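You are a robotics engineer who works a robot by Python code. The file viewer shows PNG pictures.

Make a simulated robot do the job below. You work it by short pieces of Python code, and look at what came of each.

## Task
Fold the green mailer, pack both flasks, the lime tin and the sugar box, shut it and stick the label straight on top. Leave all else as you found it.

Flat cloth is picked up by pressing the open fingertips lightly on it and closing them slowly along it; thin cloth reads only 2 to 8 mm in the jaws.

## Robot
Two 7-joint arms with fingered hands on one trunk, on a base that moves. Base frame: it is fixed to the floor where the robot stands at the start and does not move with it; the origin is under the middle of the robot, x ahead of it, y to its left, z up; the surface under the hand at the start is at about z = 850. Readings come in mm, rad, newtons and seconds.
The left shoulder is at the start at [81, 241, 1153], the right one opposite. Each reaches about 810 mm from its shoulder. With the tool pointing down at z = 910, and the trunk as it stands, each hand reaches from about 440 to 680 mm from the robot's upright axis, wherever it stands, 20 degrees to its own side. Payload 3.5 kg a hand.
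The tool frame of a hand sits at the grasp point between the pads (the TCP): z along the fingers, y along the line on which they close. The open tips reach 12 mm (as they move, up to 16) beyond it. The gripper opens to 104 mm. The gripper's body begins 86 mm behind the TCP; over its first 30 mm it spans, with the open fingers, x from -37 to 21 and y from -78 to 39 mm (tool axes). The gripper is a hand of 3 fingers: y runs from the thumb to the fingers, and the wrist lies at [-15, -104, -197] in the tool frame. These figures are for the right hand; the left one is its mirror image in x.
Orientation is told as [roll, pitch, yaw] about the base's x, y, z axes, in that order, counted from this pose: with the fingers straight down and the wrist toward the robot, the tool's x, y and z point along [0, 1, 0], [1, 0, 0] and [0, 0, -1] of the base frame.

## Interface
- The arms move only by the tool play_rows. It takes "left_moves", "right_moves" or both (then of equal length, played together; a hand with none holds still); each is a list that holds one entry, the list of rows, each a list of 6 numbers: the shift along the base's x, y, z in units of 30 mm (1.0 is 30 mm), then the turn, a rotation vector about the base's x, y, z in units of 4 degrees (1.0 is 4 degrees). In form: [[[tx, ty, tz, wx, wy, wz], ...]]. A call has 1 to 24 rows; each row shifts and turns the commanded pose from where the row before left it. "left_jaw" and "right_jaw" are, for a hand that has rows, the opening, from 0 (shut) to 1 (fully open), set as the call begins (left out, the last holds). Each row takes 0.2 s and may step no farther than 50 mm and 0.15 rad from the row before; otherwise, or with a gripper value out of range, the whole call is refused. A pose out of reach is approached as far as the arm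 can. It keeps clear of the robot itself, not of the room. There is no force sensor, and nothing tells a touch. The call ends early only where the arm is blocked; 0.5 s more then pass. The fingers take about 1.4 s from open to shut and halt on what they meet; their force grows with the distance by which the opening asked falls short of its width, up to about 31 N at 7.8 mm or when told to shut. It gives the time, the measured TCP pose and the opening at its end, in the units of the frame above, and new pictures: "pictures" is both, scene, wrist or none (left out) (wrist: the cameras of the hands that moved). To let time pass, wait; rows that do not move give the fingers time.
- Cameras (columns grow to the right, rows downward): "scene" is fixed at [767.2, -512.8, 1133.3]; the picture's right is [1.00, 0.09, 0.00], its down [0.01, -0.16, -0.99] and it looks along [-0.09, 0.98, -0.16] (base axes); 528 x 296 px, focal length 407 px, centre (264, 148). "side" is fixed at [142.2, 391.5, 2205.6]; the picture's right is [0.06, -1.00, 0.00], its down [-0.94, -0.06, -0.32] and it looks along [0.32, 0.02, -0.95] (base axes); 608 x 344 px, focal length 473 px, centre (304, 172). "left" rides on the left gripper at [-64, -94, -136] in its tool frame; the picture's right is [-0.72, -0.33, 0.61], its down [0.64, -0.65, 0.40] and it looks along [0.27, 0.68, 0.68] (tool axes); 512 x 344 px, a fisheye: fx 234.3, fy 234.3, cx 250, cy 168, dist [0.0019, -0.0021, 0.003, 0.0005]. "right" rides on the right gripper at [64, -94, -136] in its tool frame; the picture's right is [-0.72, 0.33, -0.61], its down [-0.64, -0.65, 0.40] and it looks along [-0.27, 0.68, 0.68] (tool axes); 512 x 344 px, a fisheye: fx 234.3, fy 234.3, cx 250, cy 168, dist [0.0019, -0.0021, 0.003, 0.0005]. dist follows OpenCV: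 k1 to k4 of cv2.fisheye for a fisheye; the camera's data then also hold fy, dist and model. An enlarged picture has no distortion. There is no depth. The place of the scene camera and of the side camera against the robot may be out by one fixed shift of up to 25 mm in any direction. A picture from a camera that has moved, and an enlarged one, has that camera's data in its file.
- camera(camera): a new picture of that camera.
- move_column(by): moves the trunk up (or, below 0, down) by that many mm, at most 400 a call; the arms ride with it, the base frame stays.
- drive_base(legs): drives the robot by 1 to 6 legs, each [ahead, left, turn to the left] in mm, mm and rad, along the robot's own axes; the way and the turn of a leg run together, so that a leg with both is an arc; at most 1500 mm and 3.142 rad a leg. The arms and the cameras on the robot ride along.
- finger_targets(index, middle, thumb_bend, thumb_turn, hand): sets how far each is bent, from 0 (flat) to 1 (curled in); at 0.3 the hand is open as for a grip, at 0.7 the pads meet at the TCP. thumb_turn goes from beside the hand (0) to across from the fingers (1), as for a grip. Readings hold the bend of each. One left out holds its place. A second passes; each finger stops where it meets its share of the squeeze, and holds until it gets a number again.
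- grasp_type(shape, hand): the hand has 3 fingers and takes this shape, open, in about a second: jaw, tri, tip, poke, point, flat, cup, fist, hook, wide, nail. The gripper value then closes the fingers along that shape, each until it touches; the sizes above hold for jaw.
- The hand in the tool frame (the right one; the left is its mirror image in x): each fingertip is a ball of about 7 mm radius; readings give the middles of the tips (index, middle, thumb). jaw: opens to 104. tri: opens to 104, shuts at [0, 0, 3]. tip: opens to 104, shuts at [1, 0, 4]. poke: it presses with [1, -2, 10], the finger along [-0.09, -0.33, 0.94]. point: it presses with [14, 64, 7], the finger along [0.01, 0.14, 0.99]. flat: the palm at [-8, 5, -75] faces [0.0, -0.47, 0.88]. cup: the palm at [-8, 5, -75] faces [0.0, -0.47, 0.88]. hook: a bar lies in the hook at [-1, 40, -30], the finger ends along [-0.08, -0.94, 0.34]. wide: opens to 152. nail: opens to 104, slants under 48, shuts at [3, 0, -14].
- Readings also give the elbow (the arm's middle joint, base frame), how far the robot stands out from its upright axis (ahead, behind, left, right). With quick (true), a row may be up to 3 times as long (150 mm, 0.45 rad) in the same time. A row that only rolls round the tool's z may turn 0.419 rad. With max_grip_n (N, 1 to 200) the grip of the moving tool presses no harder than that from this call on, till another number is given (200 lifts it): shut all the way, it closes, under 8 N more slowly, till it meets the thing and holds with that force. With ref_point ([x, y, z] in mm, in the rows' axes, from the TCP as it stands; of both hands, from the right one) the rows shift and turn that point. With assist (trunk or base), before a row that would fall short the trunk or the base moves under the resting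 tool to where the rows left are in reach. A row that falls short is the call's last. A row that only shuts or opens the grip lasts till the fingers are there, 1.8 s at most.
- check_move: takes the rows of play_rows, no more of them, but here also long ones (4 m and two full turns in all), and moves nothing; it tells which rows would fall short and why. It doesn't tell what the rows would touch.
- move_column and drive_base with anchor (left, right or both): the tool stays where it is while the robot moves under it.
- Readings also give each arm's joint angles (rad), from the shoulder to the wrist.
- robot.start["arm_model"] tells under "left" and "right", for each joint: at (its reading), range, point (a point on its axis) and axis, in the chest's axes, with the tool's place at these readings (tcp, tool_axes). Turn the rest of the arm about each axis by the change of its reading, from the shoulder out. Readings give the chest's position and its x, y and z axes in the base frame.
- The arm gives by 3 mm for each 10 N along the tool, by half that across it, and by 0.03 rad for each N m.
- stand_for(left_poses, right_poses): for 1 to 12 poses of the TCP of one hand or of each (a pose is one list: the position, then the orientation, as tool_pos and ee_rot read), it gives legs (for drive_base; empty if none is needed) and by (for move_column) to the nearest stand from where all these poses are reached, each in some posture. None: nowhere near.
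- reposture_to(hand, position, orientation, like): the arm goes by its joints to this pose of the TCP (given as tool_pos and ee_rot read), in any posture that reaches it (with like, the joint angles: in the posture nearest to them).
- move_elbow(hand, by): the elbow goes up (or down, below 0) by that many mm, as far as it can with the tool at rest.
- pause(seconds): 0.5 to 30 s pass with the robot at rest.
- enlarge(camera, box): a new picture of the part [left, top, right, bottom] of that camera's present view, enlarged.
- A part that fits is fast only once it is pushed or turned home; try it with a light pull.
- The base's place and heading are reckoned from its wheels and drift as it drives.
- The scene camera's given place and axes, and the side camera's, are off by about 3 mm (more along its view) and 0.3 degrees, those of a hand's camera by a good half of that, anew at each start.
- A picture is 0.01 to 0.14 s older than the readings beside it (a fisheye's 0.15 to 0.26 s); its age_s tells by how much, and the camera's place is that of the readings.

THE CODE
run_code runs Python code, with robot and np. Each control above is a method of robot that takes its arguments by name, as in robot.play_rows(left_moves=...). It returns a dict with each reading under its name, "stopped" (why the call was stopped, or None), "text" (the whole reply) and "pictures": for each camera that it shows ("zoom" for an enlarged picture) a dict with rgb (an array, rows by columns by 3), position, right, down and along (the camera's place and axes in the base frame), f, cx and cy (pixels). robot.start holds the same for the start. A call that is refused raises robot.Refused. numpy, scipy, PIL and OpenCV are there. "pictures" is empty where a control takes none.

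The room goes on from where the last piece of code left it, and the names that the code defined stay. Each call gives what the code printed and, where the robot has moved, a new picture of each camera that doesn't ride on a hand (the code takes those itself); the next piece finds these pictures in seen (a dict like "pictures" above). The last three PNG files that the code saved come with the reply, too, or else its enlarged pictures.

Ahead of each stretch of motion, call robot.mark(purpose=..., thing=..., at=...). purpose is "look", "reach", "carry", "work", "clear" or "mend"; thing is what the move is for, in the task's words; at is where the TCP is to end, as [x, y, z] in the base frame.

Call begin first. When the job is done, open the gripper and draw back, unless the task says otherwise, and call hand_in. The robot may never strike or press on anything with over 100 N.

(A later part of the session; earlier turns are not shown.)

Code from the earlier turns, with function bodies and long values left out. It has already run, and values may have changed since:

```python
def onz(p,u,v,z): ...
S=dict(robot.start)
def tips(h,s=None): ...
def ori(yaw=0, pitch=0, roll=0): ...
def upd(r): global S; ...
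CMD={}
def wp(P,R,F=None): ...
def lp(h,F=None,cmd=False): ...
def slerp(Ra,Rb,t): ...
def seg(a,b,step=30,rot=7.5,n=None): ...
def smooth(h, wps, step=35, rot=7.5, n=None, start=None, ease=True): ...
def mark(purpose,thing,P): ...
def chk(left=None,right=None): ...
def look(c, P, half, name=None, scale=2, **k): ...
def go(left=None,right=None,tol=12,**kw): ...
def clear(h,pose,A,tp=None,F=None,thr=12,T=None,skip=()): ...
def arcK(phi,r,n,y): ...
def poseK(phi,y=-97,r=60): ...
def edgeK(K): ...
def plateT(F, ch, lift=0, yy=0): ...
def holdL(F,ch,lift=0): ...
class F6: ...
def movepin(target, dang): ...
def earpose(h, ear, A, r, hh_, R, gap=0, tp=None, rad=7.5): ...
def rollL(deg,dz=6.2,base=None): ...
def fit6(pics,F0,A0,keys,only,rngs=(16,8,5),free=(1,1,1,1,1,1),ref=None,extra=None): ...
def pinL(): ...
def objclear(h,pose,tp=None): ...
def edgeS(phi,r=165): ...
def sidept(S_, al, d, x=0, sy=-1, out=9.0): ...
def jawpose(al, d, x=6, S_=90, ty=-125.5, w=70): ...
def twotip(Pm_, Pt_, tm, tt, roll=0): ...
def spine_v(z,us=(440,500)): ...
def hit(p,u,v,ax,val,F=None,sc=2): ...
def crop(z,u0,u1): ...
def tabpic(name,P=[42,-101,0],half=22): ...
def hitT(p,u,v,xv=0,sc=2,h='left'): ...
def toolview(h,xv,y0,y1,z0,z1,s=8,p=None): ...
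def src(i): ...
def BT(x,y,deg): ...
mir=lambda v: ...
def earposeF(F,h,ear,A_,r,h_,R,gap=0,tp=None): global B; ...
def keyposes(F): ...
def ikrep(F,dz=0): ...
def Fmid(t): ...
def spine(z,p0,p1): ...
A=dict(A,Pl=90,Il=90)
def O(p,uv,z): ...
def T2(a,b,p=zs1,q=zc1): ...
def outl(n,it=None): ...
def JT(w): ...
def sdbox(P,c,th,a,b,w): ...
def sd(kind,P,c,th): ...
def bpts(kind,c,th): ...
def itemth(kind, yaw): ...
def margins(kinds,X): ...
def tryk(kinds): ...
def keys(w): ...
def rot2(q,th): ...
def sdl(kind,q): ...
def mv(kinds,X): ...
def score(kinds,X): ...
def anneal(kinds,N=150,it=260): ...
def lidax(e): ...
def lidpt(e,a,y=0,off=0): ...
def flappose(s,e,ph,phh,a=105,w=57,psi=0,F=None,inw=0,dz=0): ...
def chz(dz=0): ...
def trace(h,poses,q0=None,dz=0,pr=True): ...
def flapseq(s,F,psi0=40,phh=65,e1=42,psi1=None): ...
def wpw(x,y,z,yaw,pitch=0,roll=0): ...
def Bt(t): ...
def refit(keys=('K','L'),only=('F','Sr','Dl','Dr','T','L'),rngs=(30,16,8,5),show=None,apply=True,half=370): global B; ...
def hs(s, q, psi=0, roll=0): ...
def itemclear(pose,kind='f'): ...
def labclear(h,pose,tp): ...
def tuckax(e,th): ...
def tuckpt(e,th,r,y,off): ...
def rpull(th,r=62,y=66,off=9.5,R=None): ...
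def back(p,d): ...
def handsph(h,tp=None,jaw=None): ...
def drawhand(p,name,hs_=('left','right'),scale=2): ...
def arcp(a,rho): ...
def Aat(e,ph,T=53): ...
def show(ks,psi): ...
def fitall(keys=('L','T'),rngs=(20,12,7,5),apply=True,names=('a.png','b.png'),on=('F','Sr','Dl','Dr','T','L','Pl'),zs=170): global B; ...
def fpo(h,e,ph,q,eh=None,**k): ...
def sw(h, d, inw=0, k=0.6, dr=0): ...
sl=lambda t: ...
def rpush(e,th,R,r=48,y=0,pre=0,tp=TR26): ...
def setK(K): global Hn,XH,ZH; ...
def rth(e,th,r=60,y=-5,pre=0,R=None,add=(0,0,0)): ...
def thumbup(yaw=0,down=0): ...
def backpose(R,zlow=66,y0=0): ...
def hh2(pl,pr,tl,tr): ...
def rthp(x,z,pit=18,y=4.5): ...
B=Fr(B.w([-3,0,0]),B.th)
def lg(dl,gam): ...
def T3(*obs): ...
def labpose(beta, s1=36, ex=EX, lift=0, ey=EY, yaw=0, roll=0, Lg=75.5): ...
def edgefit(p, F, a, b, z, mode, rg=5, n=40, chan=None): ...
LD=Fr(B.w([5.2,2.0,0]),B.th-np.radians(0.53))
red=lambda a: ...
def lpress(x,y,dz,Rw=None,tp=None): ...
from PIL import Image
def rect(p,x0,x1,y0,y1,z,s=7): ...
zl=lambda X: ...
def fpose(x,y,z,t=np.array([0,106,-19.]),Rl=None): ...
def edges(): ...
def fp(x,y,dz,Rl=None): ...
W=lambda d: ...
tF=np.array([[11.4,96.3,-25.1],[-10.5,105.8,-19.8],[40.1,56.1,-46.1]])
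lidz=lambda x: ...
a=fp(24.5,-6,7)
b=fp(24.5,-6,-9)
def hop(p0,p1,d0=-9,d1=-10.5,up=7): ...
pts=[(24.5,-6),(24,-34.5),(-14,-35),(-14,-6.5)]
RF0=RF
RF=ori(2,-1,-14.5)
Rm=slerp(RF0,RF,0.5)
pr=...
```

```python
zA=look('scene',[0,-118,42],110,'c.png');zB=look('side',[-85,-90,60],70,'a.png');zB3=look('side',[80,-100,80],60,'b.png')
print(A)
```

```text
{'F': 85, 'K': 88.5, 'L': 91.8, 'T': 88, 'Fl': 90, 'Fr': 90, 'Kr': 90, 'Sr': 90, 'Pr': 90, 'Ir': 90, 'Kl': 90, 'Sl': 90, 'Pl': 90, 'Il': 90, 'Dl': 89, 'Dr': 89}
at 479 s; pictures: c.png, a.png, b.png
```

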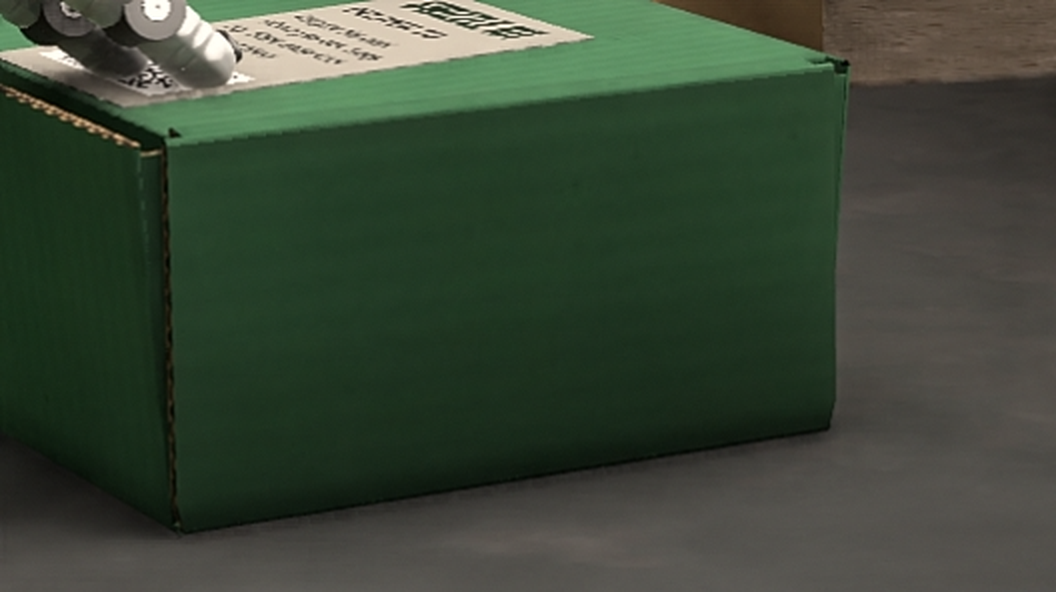

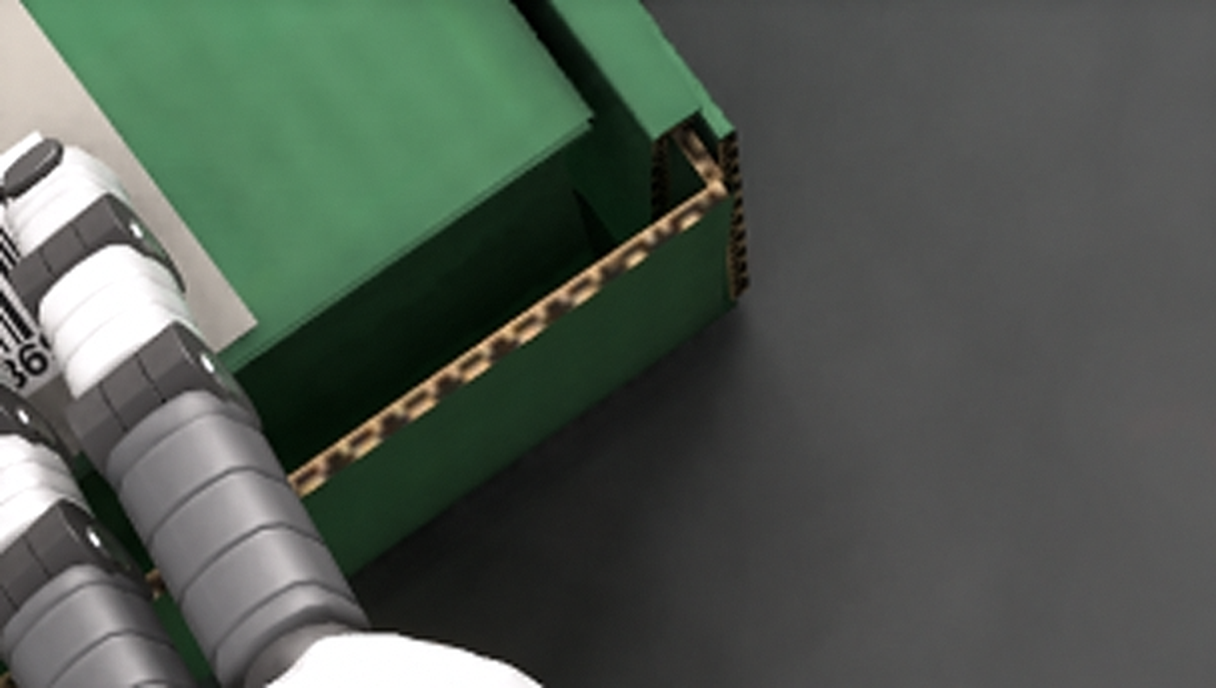

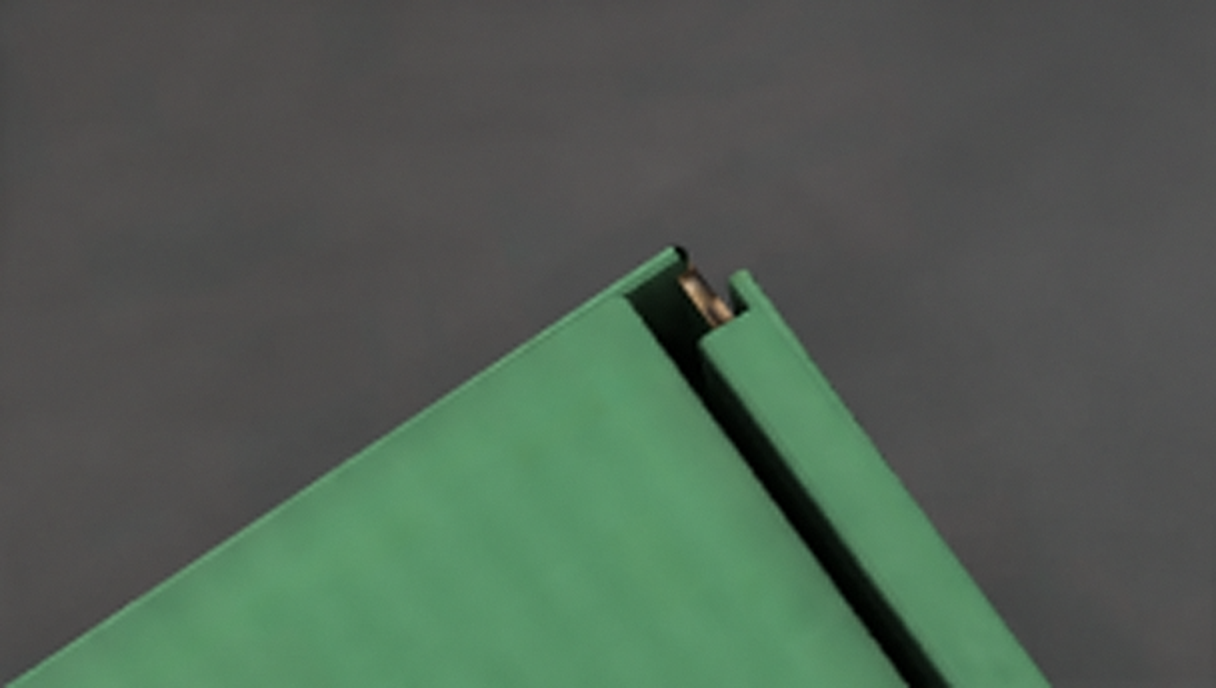

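```python
for n,obs in (('front wall top',[(zA,137,146),(zB,724,192)]),('side front top',[(zA,166,141),(zB,731,133)]),('side front bottom',[(zA,182,532),(zB,742,298)]),('back top',[(zA,848,62),(zB3,680,246)]),('side back top',[(zA,834,67),(zB3,745,270)])):
    X,r=T3(*obs);print(n,LD.l(X).round(1),r)
print('back bottom',LD.l(onz(zA,830/2,429/2,849)).round(1),'front bottom',LD.l(onz(zA,176/2,530/2,849)).round(1), LD.l(onz(zB,728/2,307/2,849)).round(1))
zL=look('left',[-80,100,70],45,'a.png');zR=look('right',[-80,-20,50],120,'b.png')
```

```text
front wall top [ -87.7 -112.2   82.6] [0.4, 0.4]
side front top [ -82.9 -116.7   83.9] [0.1, 0.1]
side front bottom [ -82.  -116.6    1.7] [0.1, 0.1]
back top [  79.3 -113.3   83.2] [0.0, 0.0]
side back top [  73.2 -117.3   83.3] [0.1, 0.1]
back bottom [  74.1 -113.1    0. ] front bottom [ -80. -109.    0.] [ -81.6 -114.7    0. ]
at 479 s; pictures: a.png, b.png
```

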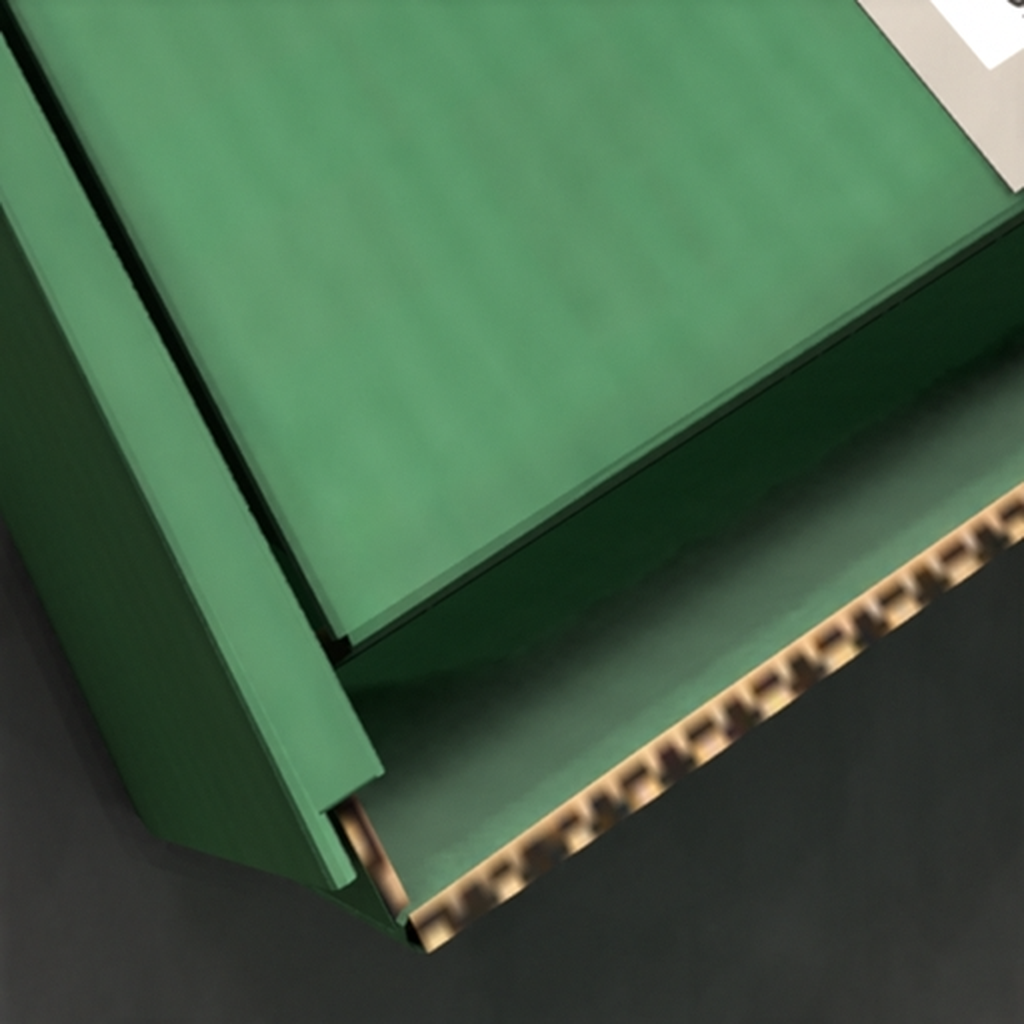

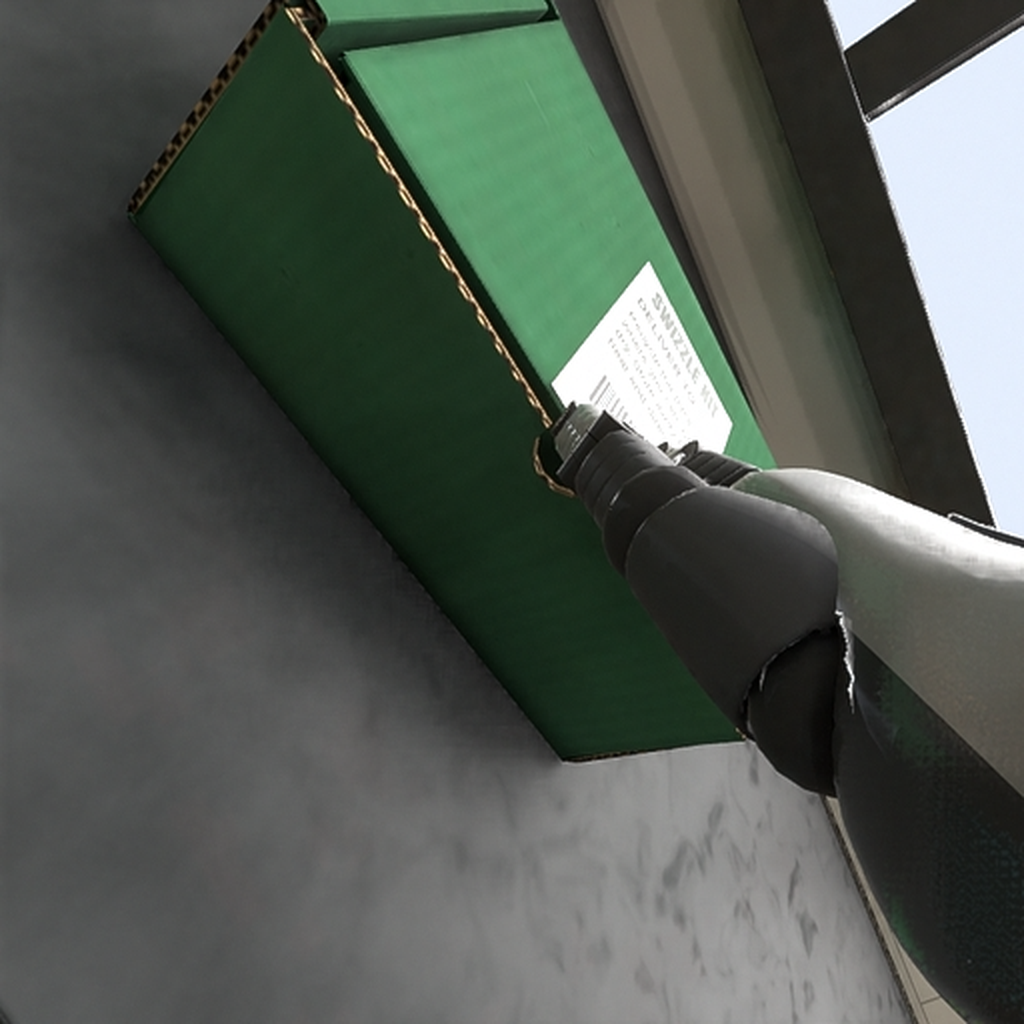

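```python
tLo=np.array([[6,45,3],[-11,45,4],[0,-46,1]],float)   # right-hand convention, wide shape about half open
tLm=tLo[1]*[-1,1,1]
RLq=ori(-3,-14,-34)
def lq(x,y,z): return wp(np.array([x,y,z])-RLq@tLm,RLq,LD)
def rq(x,y,z): return fpose(x,y,z,tF[1],RF)
La=lq(100,34,108);Lb=lq(97,32,73);Lc=lq(78,32,73)
Ra=rq(-70,-30,108);Ra2=rq(-106,14,100);Rb=rq(-106,26,71);Rc=rq(-85,26,71)
for w in(La,Lb,Lc): print(LD.l(w[0]).round(),LD.l(w[0]+(tLo*[-1,1,1])@w[1].T).round().tolist(),clear('left',w,A,tLo,thr=12))
pl=smooth('left',[La,Lb],step=22);pr=smooth('right',[rq(-52,-43,101),rq(-76,-18,108),Ra2,Rb],step=22)
n=max(len(pl),len(pr));pl=smooth('left',[La,Lb],n=n);pr=smooth('right',[rq(-52,-43,101),rq(-76,-18,108),Ra2,Rb],n=n)
for a,b in zip(pl,pr): print(LD.l(a[0]+a[1]@tLm).round(),clear('left',a,A,tLo,thr=10),LD.l(b[0]+tF@b[1].T).round().tolist(),hh2(a,b,tLo,tF)[0])
print(chk(pl+[Lc],pr+[Rc]))
```

```text
[ 57.  35. 126.] [[100.0, 20.0, 118.0], [100.0, 34.0, 108.0], [13.0, 43.0, 135.0]] {}
[54. 33. 91.] [[97.0, 18.0, 83.0], [97.0, 32.0, 73.0], [10.0, 41.0, 100.0]] {'L': (7, (0, -46, 1))}
[35. 33. 91.] [[78.0, 18.0, 83.0], [78.0, 32.0, 73.0], [-9.0, 41.0, 100.0]] {'K': (-5, (-6, 45, 3)), 'L': (-5, (-6, 45, 3))}
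[ 89. 119. 162.] {} [[-61.0, -23.0, 92.0], [-51.0, -45.0, 93.0], [-102.0, 9.0, 106.0]] 146
[ 94.  95. 157.] {} [[-64.0, -19.0, 103.0], [-53.0, -41.0, 103.0], [-104.0, 13.0, 116.0]] 122
[ 98.  74. 149.] {} [[-75.0, -7.0, 107.0], [-65.0, -29.0, 107.0], [-116.0, 25.0, 120.0]] 103
[100.  57. 139.] {} [[-88.0, 6.0, 108.0], [-78.0, -16.0, 108.0], [-129.0, 38.0, 122.0]] 94
[101.  44. 127.] {} [[-101.0, 20.0, 106.0], [-91.0, -3.0, 106.0], [-142.0, 51.0, 120.0]] 96
[101.  36. 114.] {} [[-113.0, 32.0, 102.0], [-103.0, 9.0, 103.0], [-154.0, 64.0, 116.0]] 98
[ 99.  33. 101.] {} [[-117.0, 39.0, 96.0], [-107.0, 17.0, 96.0], [-158.0, 71.0, 110.0]] 97
[98. 32. 82.] {} [[-117.0, 46.0, 80.0], [-107.0, 24.0, 80.0], [-158.0, 78.0, 94.0]] 94
[97. 32. 73.] {'L': (7, (0, -46, 1))} [[-116.0, 48.0, 71.0], [-106.0, 26.0, 71.0], [-157.0, 80.0, 85.0]] 92
every row is in reach
at 479 s; pictures: scene, side
```

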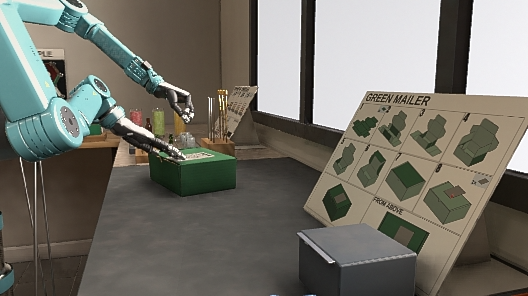

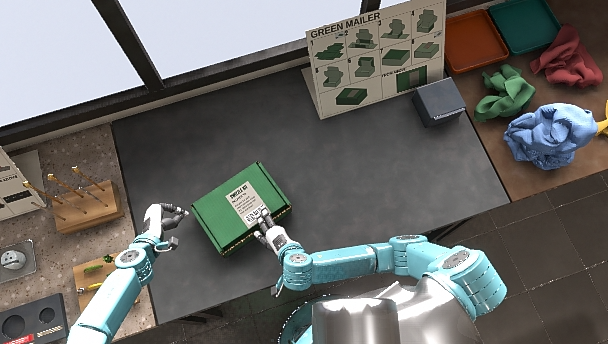

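```python
RLq=ori(-3,-17,-34)
La=lq(100,34,108);Lb=lq(98,32,74);pl=smooth('left',[La,Lb],n=n)
mark('reach','green mailer',Rb[0])
r=go(pl,pr,lj=0.5)
print(S['left_fingertips'],LD.l(tips('left')).round(1));print(S['right_fingertips'],LD.l(tips('right')).round(1))
zB=look('side',[0,0,84],230,'a.png');zA=look('scene',[-5,0,70],150,'c.png');edges()
```

```text
left pos [59.5 37.2 92.6] ypr [ -3.3 -16.7 -33.9] meas-cmd [-2.2  1.1 -1.6] 0.5 w 76.3 q [ 1.56  0.12 -2.56  0.89  0.18  0.37  2.82] elb [-171.  261.  444.]
right pos [-205.    32.8   49.1] ypr [  1.6  -1.4 -14.3] meas-cmd [ 1.8  0.9 -1.9] 0.5 w 96.1 q [ 0.32 -0.03 -1.25  1.73 -0.42 -1.79  1.01] elb [-387. -197.  199.]
[[-6.1, 44.7, 4.1], [10.8, 45.2, 4.1], [-0.2, -45.5, 3.6]] [[ 94.8  19.2  82.1]
 [ 96.   33.2  72.5]
 [  9.7  43.1 100.7]]
[[12.2, 95.6, -24.4], [-10.5, 104.9, -20.1], [40.1, 56.1, -46.1]] [[-115.    49.6   67.4]
 [-105.    26.9   68.6]
 [-155.1   80.8   82.5]]
lid back (0.02, array([79.9,  0. ]), 0.08) lid right (-0.12, array([   0. , -107.2]), 0.06) front (0.17, array([-72.,  70.]), 0.07)
at 481 s; pictures: scene, side, a.png, c.png
```

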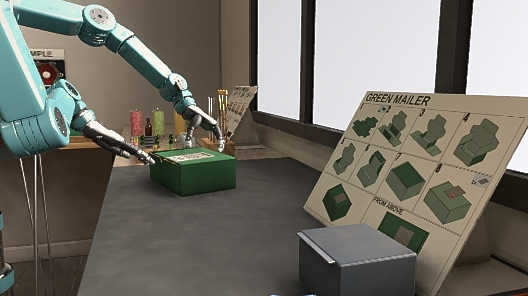

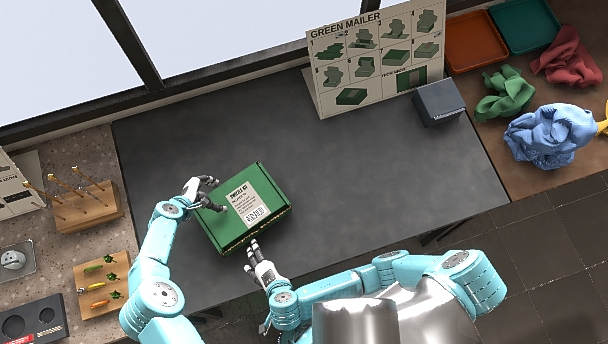

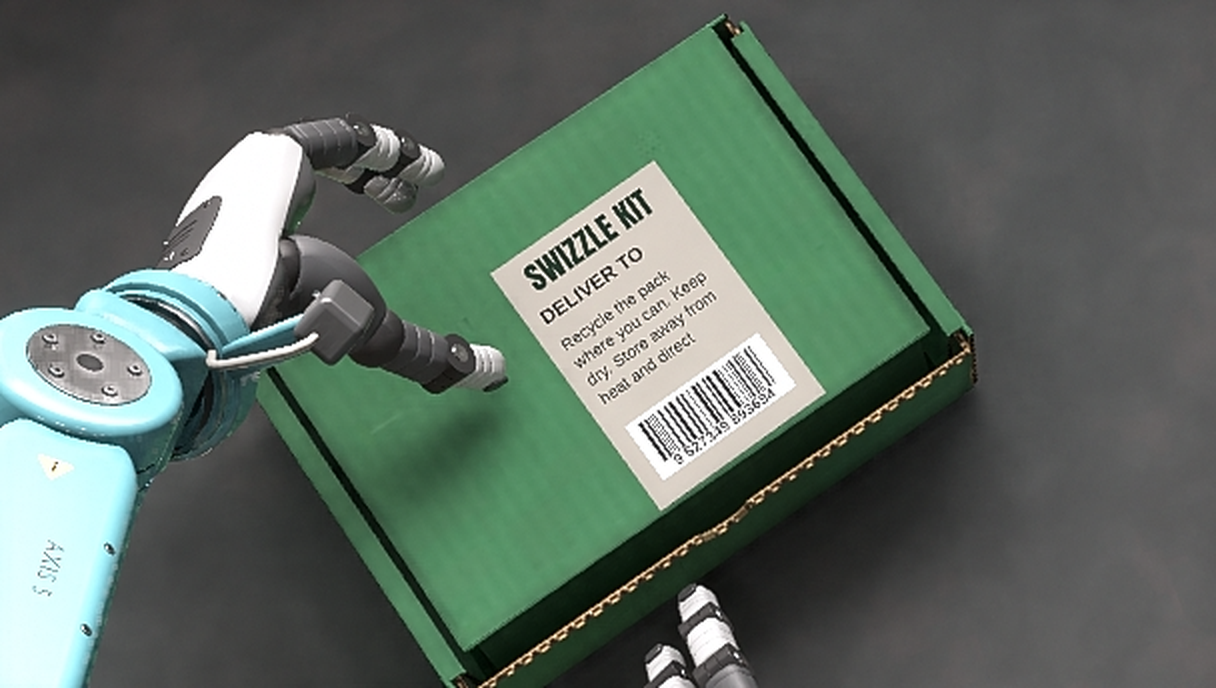

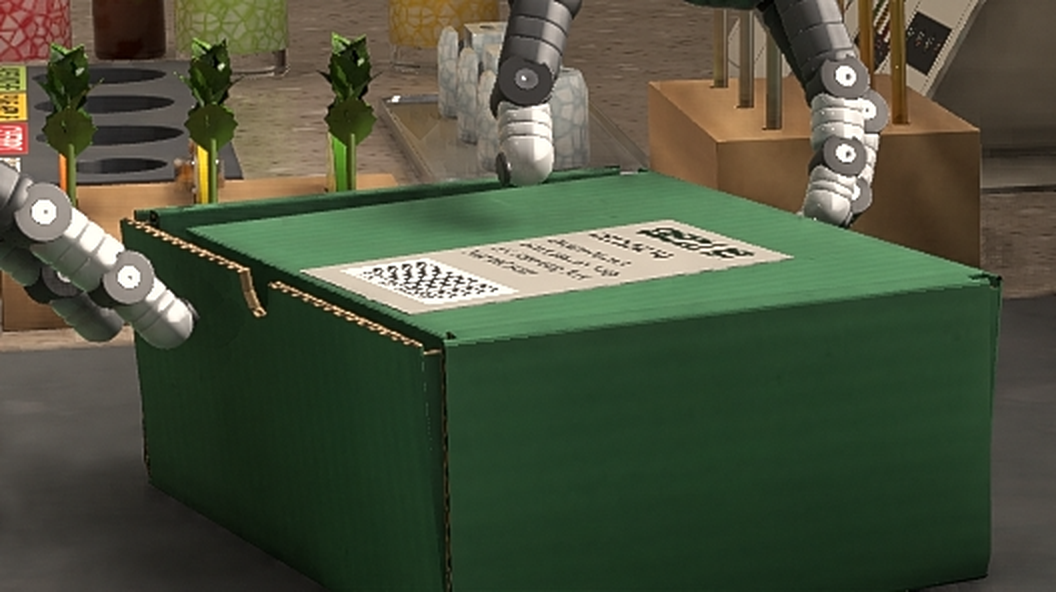

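```python
def sh(h,d):
    P,R=lp(h,LD,cmd=True);return wp(P+np.array(d,float),R,LD)
Lc=sh('left',[-20,0,-1]);Rc=sh('right',[21,0,1])
mark('work','green mailer',Rc[0])
r=go(seg(CMD['left'],Lc,n=5)+[Lc],seg(CMD['right'],Rc,n=5)+[Rc])
print(S['left_fingertips'],LD.l(tips('left')).round(1));print(S['right_fingertips'],LD.l(tips('right')).round(1))
zB=look('side',[0,0,84],230,'a.png');zA=look('scene',[-5,0,60],160,'c.png');edges()
```

```text
left pos [44.2 35.5 93.4] ypr [ -3.4 -16.3 -33.8] meas-cmd [ 2.4 -0.8  0.2] 0.8 w 76.2 q [ 1.6   0.16 -2.54  1.04  0.18  0.27  2.79] elb [-168.  276.  454.]
right pos [-185.7   32.4   49.1] ypr [  1.7  -1.2 -14.3] meas-cmd [ 0.1  0.7 -2.9] 0.3 w 96.1 q [ 0.37 -0.03 -1.24  1.69 -0.38 -1.77  1.01] elb [-377. -200.  205.]
[[-6.5, 47.1, 3.2], [11.2, 45.1, 3.3], [-0.2, -45.5, 3.6]] [[ 82.2  17.1  83.5]
 [ 81.   32.2  74. ]
 [ -5.7  41.1 101.2]]
[[12.2, 95.6, -24.4], [-12.0, 103.0, -16.0], [40.1, 56.1, -46.1]] [[ -95.8   49.7   67.7]
 [ -87.6   24.5   65.4]
 [-136.1   80.8   82.7]]
lid back (0.03, array([74.8,  0. ]), 0.13) lid right (-0.03, array([   0. , -107.2]), 0.06) front (0.19, array([-78.7,  70. ]), 0.13)
at 483 s; pictures: scene, side, a.png, c.png
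```

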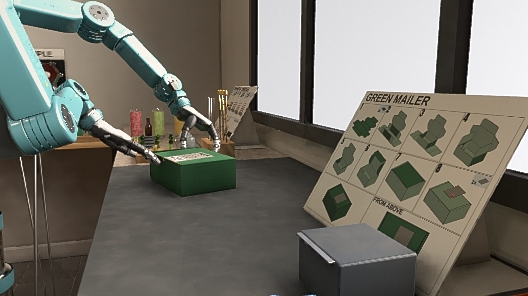

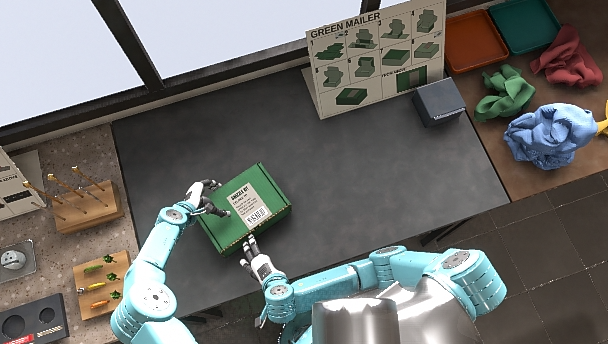

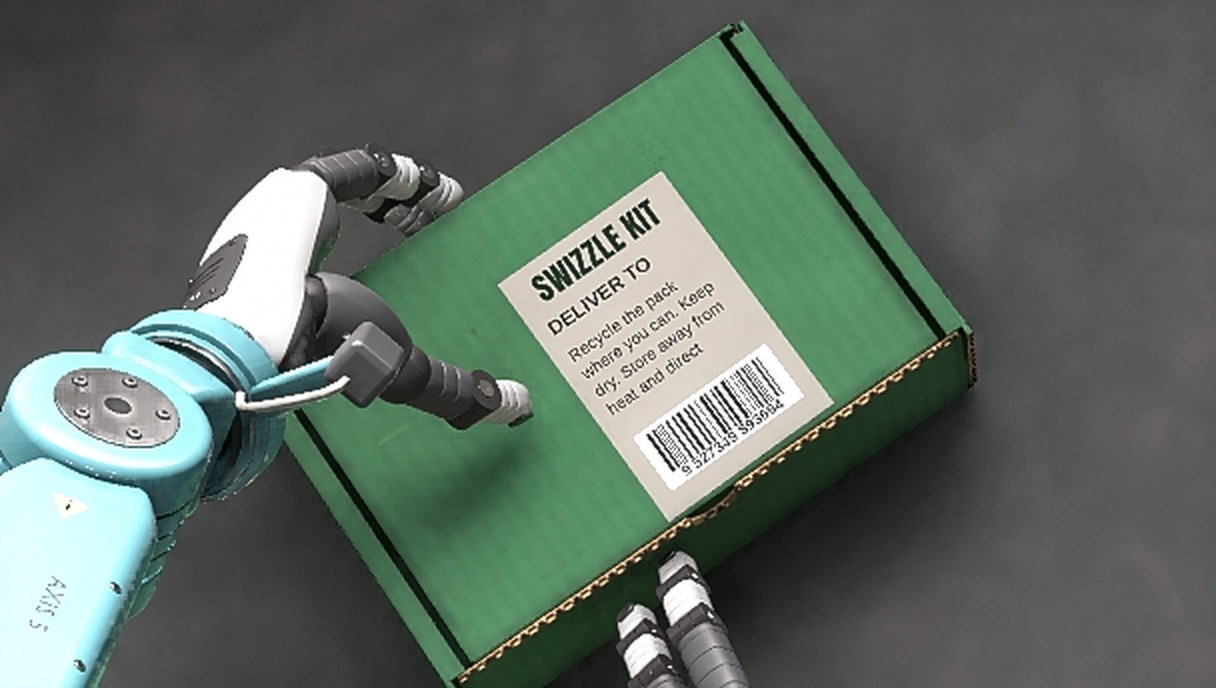

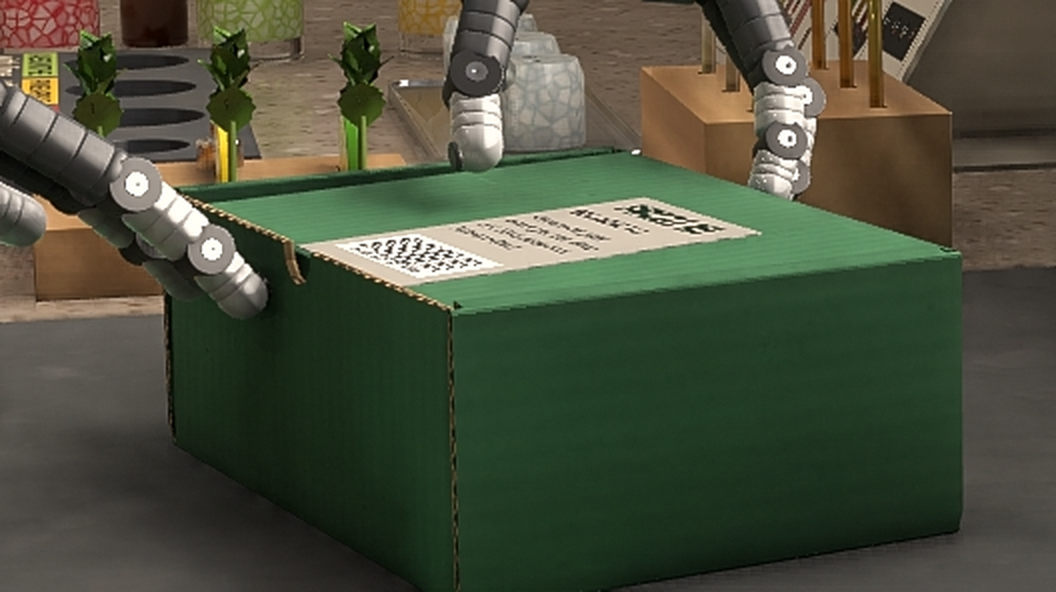

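```python
PL,RL_=lp('left',LD,cmd=True);PR,RR_=lp('right',LD,cmd=True)
l1=wp(PL+[16,1,3],RL_,LD);l2=wp(PL+[18,12,45],RL_,LD);l3=wp([15,125,215],ori(-3,-4,-36),LD)
RE=ori(6,18,-6)
r1=wp(PR+[-17,0,1],RR_,LD);r2=fpose(-135,20,95,tF[1],slerp(RF,RE,0.4));r3=fpose(-165,0,175,tF[1],RE)
pl=seg(CMD['left'],l1,n=3)+smooth('left',[l2,l3],n=7,start=l1)
pr=seg(CMD['right'],r1,n=3)+smooth('right',[r2,r3],n=7,start=r1)
tLo2=np.array([[6,62,2],[-11,62,3],[0,-62,1]],float)
for a,b in zip(pl,pr): print(LD.l(a[0]+a[1]@tLm).round(),clear('left',a,A,tLo2,thr=10),LD.l(b[0]+tF@b[1].T).round().tolist(),hh2(a,b,tLo2,tF)[0],round(np.linalg.norm(B.l(b[0]+b[1]@np.array([-15,-104,-197]))-[-480,-240,486])))
print(chk(pl,pr))
```

```text
[83. 32. 74.] {} [[-101.0, 48.0, 72.0], [-91.0, 26.0, 72.0], [-142.0, 80.0, 86.0]] 54 429
[89. 33. 75.] {} [[-107.0, 48.0, 72.0], [-96.0, 26.0, 73.0], [-147.0, 80.0, 86.0]] 65 426
[94. 33. 76.] {} [[-112.0, 48.0, 73.0], [-102.0, 26.0, 73.0], [-153.0, 80.0, 87.0]] 75 424
[95. 37. 95.] {} [[-124.0, 47.0, 78.0], [-114.0, 25.0, 78.0], [-166.0, 78.0, 91.0]] 93 412
[ 96.  44. 119.] {} [[-140.0, 44.0, 88.0], [-129.0, 23.0, 88.0], [-183.0, 74.0, 100.0]] 115 396
[ 95.  56. 141.] {} [[-150.0, 39.0, 100.0], [-139.0, 18.0, 100.0], [-194.0, 68.0, 110.0]] 128 380
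[ 89.  72. 162.] {} [[-159.0, 33.0, 116.0], [-147.0, 12.0, 116.0], [-204.0, 61.0, 125.0]] 137 363
[ 79.  92. 180.] {} [[-167.0, 28.0, 137.0], [-155.0, 7.0, 138.0], [-213.0, 54.0, 144.0]] 143 343
[ 67. 116. 197.] {} [[-175.0, 23.0, 162.0], [-162.0, 2.0, 163.0], [-222.0, 48.0, 168.0]] 148 323
[ 60. 127. 203.] {} [[-178.0, 21.0, 175.0], [-165.0, 0.0, 175.0], [-225.0, 45.0, 179.0]] 151 314
right hand would fall short: row 5, 6, 7, 8, 9, 10 (row 5: the arm would meet the robot's body; short by 15.0 mm and 0.07 rad; the last pose is in reach with the trunk moved by 150.0 mm; with assist the robot looks for a place from which the rows are in reach)
at 483 s; pictures: scene, side
```

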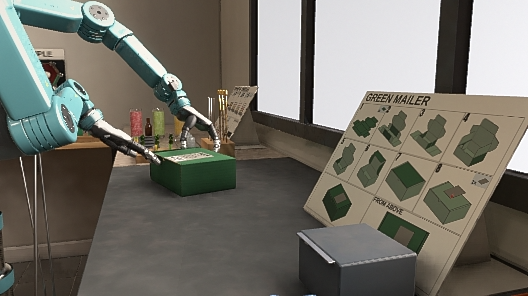

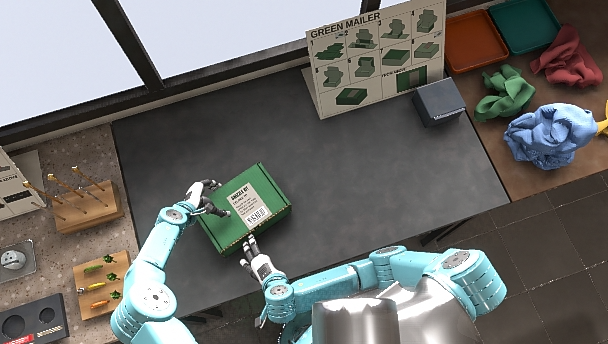

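```python
for (x,y,z,yw,pi) in((-40,-120,200,10,25),(-20,-160,200,15,25),(-60,-60,200,5,25),(0,-150,210,15,28)):
    RE=ori(yw,pi,-6)
    r2=fpose(-104,18,112,tF[1],slerp(RF,RE,0.2));r3=fpose(x,y,z,tF[1],RE)
    pr=seg(CMD['right'],r1,n=3)+smooth('right',[r2,r3],n=8,start=r1)
    print((x,y,z),round(np.linalg.norm(B.l(r3[0]+r3[1]@np.array([-15,-104,-197]))-[-480,-240,486])),chk(pl,pr)[:260])
```

```text
(-40, -120, 200) 293 right hand would fall short: row 5, 6, 7 (row 5: the arm would meet the robot's body; short by 21.0 mm and 0.07 rad; another posture of the arm reaches the last pose; with assist the robot looks for a place from which the rows are in reach)
(-20, -160, 200) 298 right hand would fall short: row 4, 5, 6 (row 4: the arm would meet the robot's body; short by 5.0 mm and 0.017 rad; another posture of the arm reaches the last pose; with assist the robot looks for a place from which the rows are in reach)
(-60, -60, 200) 314 right hand would fall short: row 5, 6, 7 (row 5: the arm would meet the robot's body; short by 14.0 mm and 0.052 rad; another posture of the arm reaches the last pose; with assist the robot looks for a place from which the rows are in reach)
(0, -150, 210) 313 right hand would fall short: row 4, 5, 6 (row 4: the arm would meet the robot's body; short by 6.0 mm and 0.017 rad; another posture of the arm reaches the last pose; with assist the robot looks for a place from which the rows are in reach)
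at 483 s; pictures: scene, side
```

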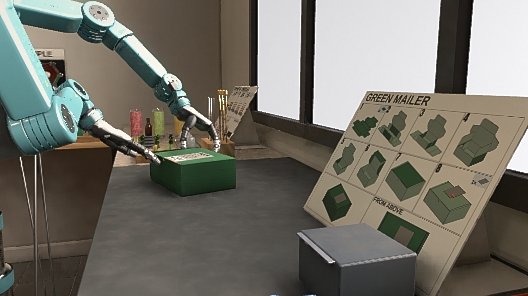

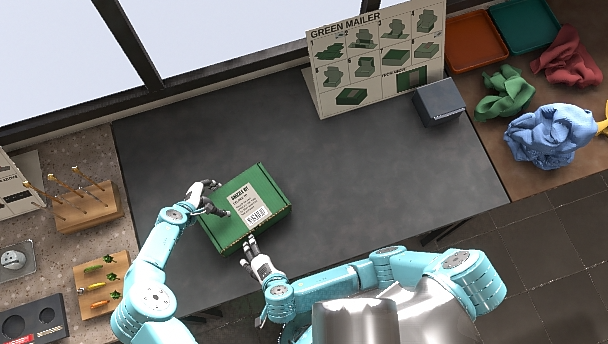

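```python
for (x,y,z,yw,pi) in((-40,-120,190,2,8),(-30,-170,180,0,10),(-60,-60,190,2,5),(0,-200,180,0,15),(20,-220,180,5,15)):
    RE=ori(yw,pi,-10)
    r2=fpose(-101,14,110,tF[1],RF);r3=fpose(x,y,z,tF[1],RE)
    pr=seg(CMD['right'],r1,n=3)+smooth('right',[r2,r3],step=32,start=r1)
    print((x,y,z),len(pr),round(np.linalg.norm(B.l(r3[0]+r3[1]@np.array([-15,-104,-197]))-[-480,-240,486])),chk(pl,pr)[:260])
```

```text
(-40, -120, 190) 11 294 right hand would fall short: row 7 (row 7: the arm would meet the robot's body; short by 14.0 mm and 0.017 rad; another posture of the arm reaches the last pose; with assist the robot looks for a place from which the rows are in reach)
(-30, -170, 180) 13 290 right hand would fall short: row 7 (row 7: the arm would meet the robot's body; short by 5.0 mm and 0.0 rad; another posture of the arm reaches the last pose; with assist the robot looks for a place from which the rows are in reach)
(-60, -60, 190) 10 315 every row is in reach
(0, -200, 180) 14 308 right hand would fall short: row 7 (row 7: the arm would meet the robot's body; short by 6.0 mm and 0.017 rad; another posture of the arm reaches the last pose; with assist the robot looks for a place from which the rows are in reach)
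(20, -220, 180) 15 318 every row is in reach
at 483 s; pictures: scene, side
```

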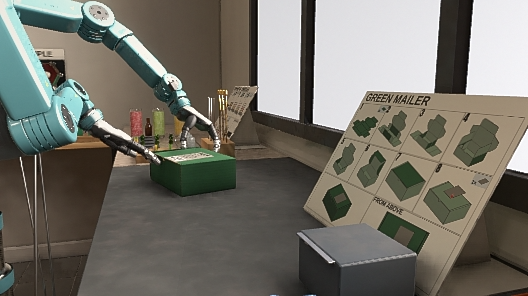

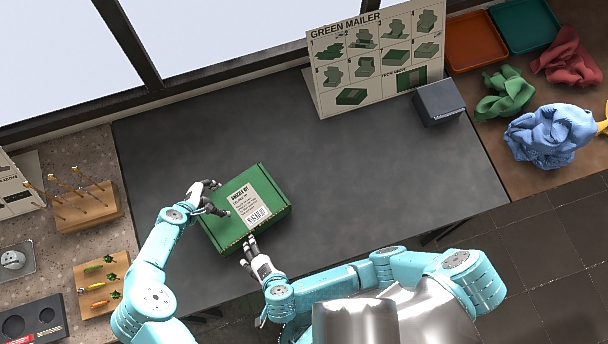

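```python
RE=ori(2,5,-10)
r2=fpose(-101,14,110,tF[1],RF);r3=fpose(-60,-60,190,tF[1],RE)
pr=seg(CMD['right'],r1,n=3)+smooth('right',[r2,r3],step=32,start=r1)
for b in pr: print(LD.l(b[0]+tF@b[1].T).round().tolist())
mark('clear','green mailer',r3[0])
r=go(pl,pr,lj=0.75)
print(LD.l(tips('left')).round(1));print(LD.l(tips('right')).round(1))
zB=look('side',[0,0,84],230,'a.png');zA=look('scene',[-5,0,60],160,'c.png');zR=look('right',[-20,-10,70],150,'b.png');edges()
```

```text
[[-101.0, 48.0, 72.0], [-91.0, 26.0, 72.0], [-142.0, 80.0, 86.0]]
[[-107.0, 48.0, 72.0], [-96.0, 26.0, 73.0], [-147.0, 80.0, 86.0]]
[[-112.0, 48.0, 73.0], [-102.0, 26.0, 73.0], [-153.0, 80.0, 87.0]]
[[-113.0, 44.0, 90.0], [-102.0, 22.0, 90.0], [-153.0, 76.0, 104.0]]
[[-111.0, 35.0, 112.0], [-101.0, 13.0, 112.0], [-152.0, 67.0, 126.0]]
[[-107.0, 24.0, 133.0], [-97.0, 2.0, 133.0], [-149.0, 55.0, 146.0]]
[[-100.0, 10.0, 152.0], [-90.0, -12.0, 152.0], [-142.0, 41.0, 166.0]]
[[-90.0, -8.0, 170.0], [-80.0, -30.0, 170.0], [-133.0, 23.0, 183.0]]
[[-77.0, -28.0, 185.0], [-67.0, -50.0, 184.0], [-120.0, 2.0, 197.0]]
[[-71.0, -38.0, 191.0], [-60.0, -60.0, 190.0], [-114.0, -8.0, 203.0]]
left pos [ 20.7 126.9 212.5] ypr [ -3.3  -3.7 -35.8] meas-cmd [-0.7  0.  -2.5] 0.5 w 110.5 q [ 1.98  0.61 -2.53  1.71  0.11 -0.06  2.7 ] elb [-222.  399.  553.]
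right pos [-159.8  -55.8  156. ] ypr [ 1.6  4.7 -9.7] meas-cmd [-0.7 -1.  -3.7] 0.5 w 96.1 q [ 0.46  0.24 -1.1   2.22 -0.24 -1.94  0.88] elb [-347. -281.  218.]
[[ 74.2 113.7 211.2]
 [ 78.1 127.6 201.6]
 [-49.  131.3 216.9]]
[[ -71.9  -38.3  185.6]
 [ -59.9  -61.7  186.1]
 [-114.2   -9.3  199. ]]
lid back (-0.41, array([76.3,  0. ]), 0.07) lid right (-0.57, array([   0. , -107.6]), 0.05) front (-0.74, array([-76.2,  70. ]), 0.42)
at 485 s; pictures: scene, side, a.png, c.png, b.png
```

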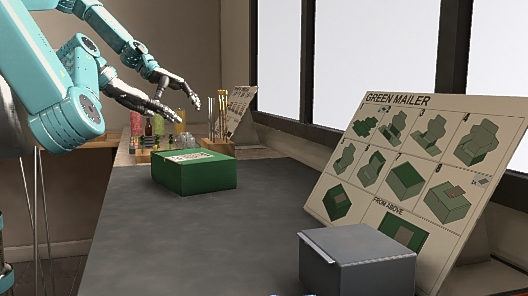

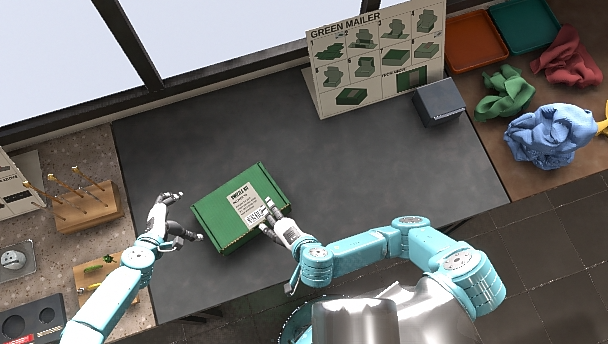

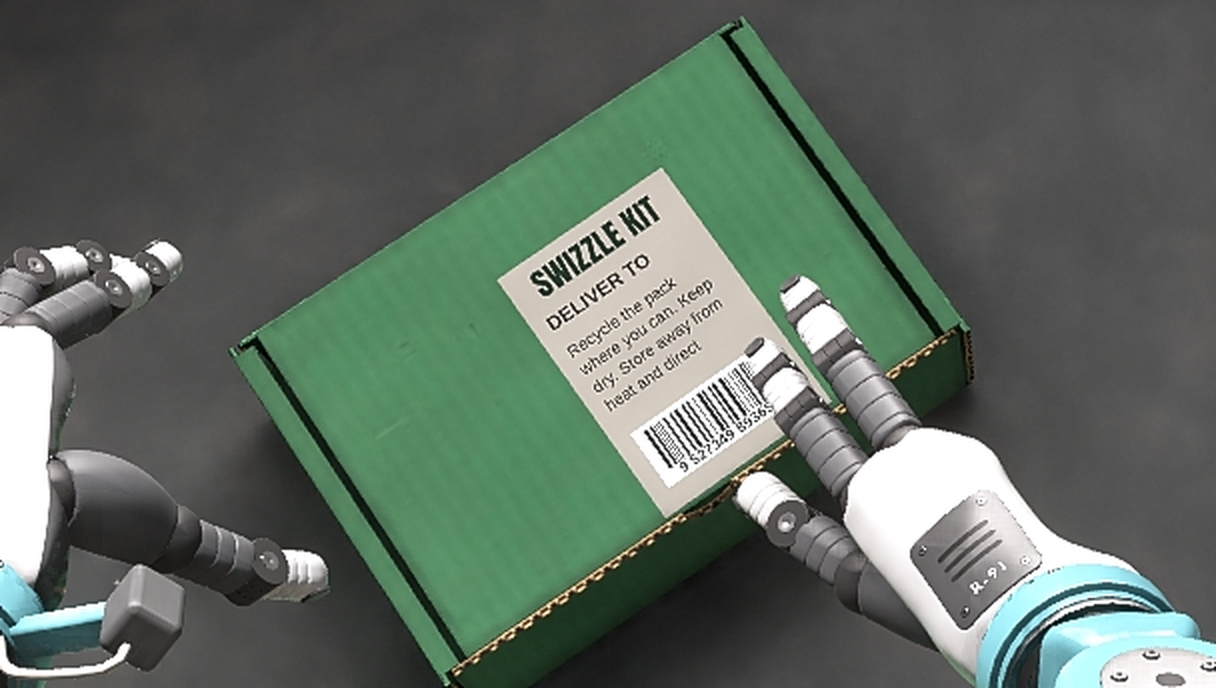

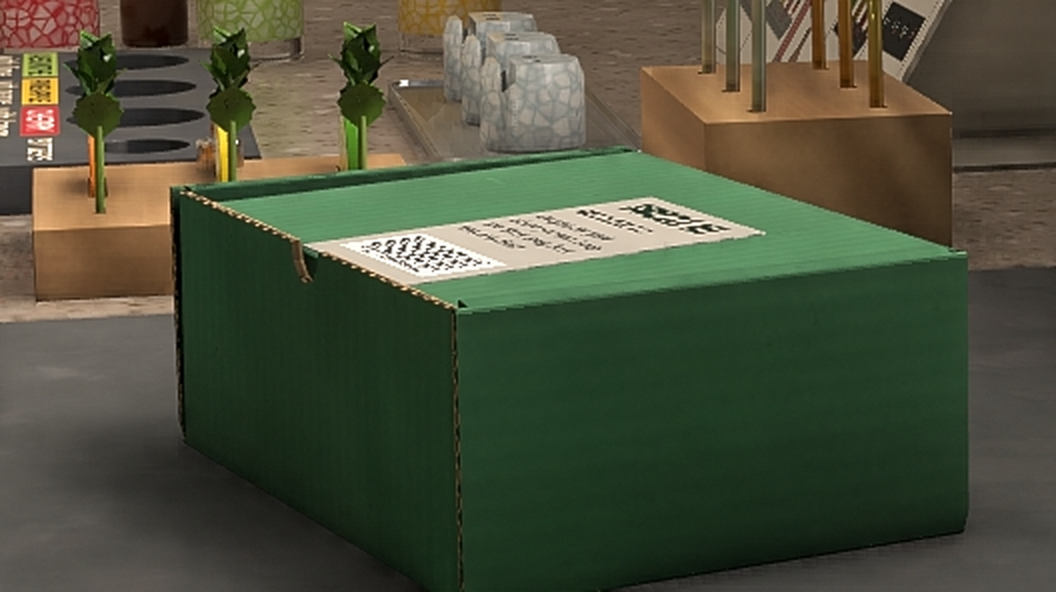

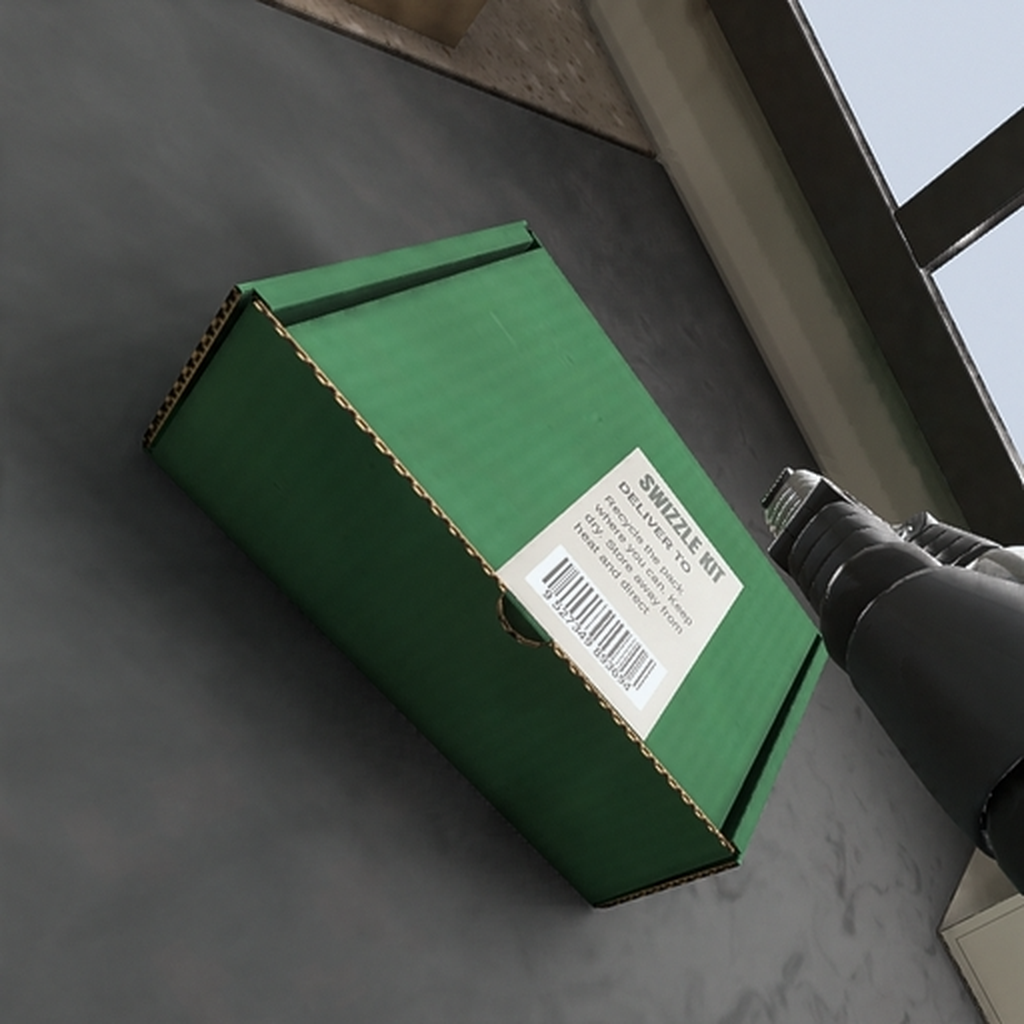

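```python
r=upd(robot.pause(seconds=4))
zB=look('side',[0,0,84],230);zA=look('scene',[-5,0,70],120,'c.png');edges()
print('far',edgefit(zB,LD,(42,-52),(42,12),84,+1,chan=red),'left',edgefit(zB,LD,(-68,17),(38,18),82,-1,chan=red),'right',edgefit(zB,LD,(-15,-58),(38,-57.5),83,+1,chan=red))
a=np.vstack([robot.start['pictures']['side']['rgb'],robot.camera(camera='side')['pictures']['side']['rgb']])
Image.fromarray(a).resize((a.shape[1]*2,a.shape[0]*2),Image.LANCZOS).save('a.png')
a=np.vstack([robot.start['pictures']['scene']['rgb'],robot.camera(camera='scene')['pictures']['scene']['rgb']])
Image.fromarray(a).resize((a.shape[1]*2,a.shape[0]*2),Image.LANCZOS).save('b.png')
```

```text
lid back (-0.4, array([76.3,  0. ]), 0.07) lid right (-0.57, array([   0. , -107.6]), 0.05) front (-0.73, array([-76.2,  70. ]), 0.42)
far (0.66, array([ 40.8, -20. ]), 0.07) left (0.02, array([-15. ,  17.8]), 0.05) right (-0.13, array([ 11.5, -58.1]), 0.05)
at 489 s; pictures: scene, side, c.png, a.png, b.png
```

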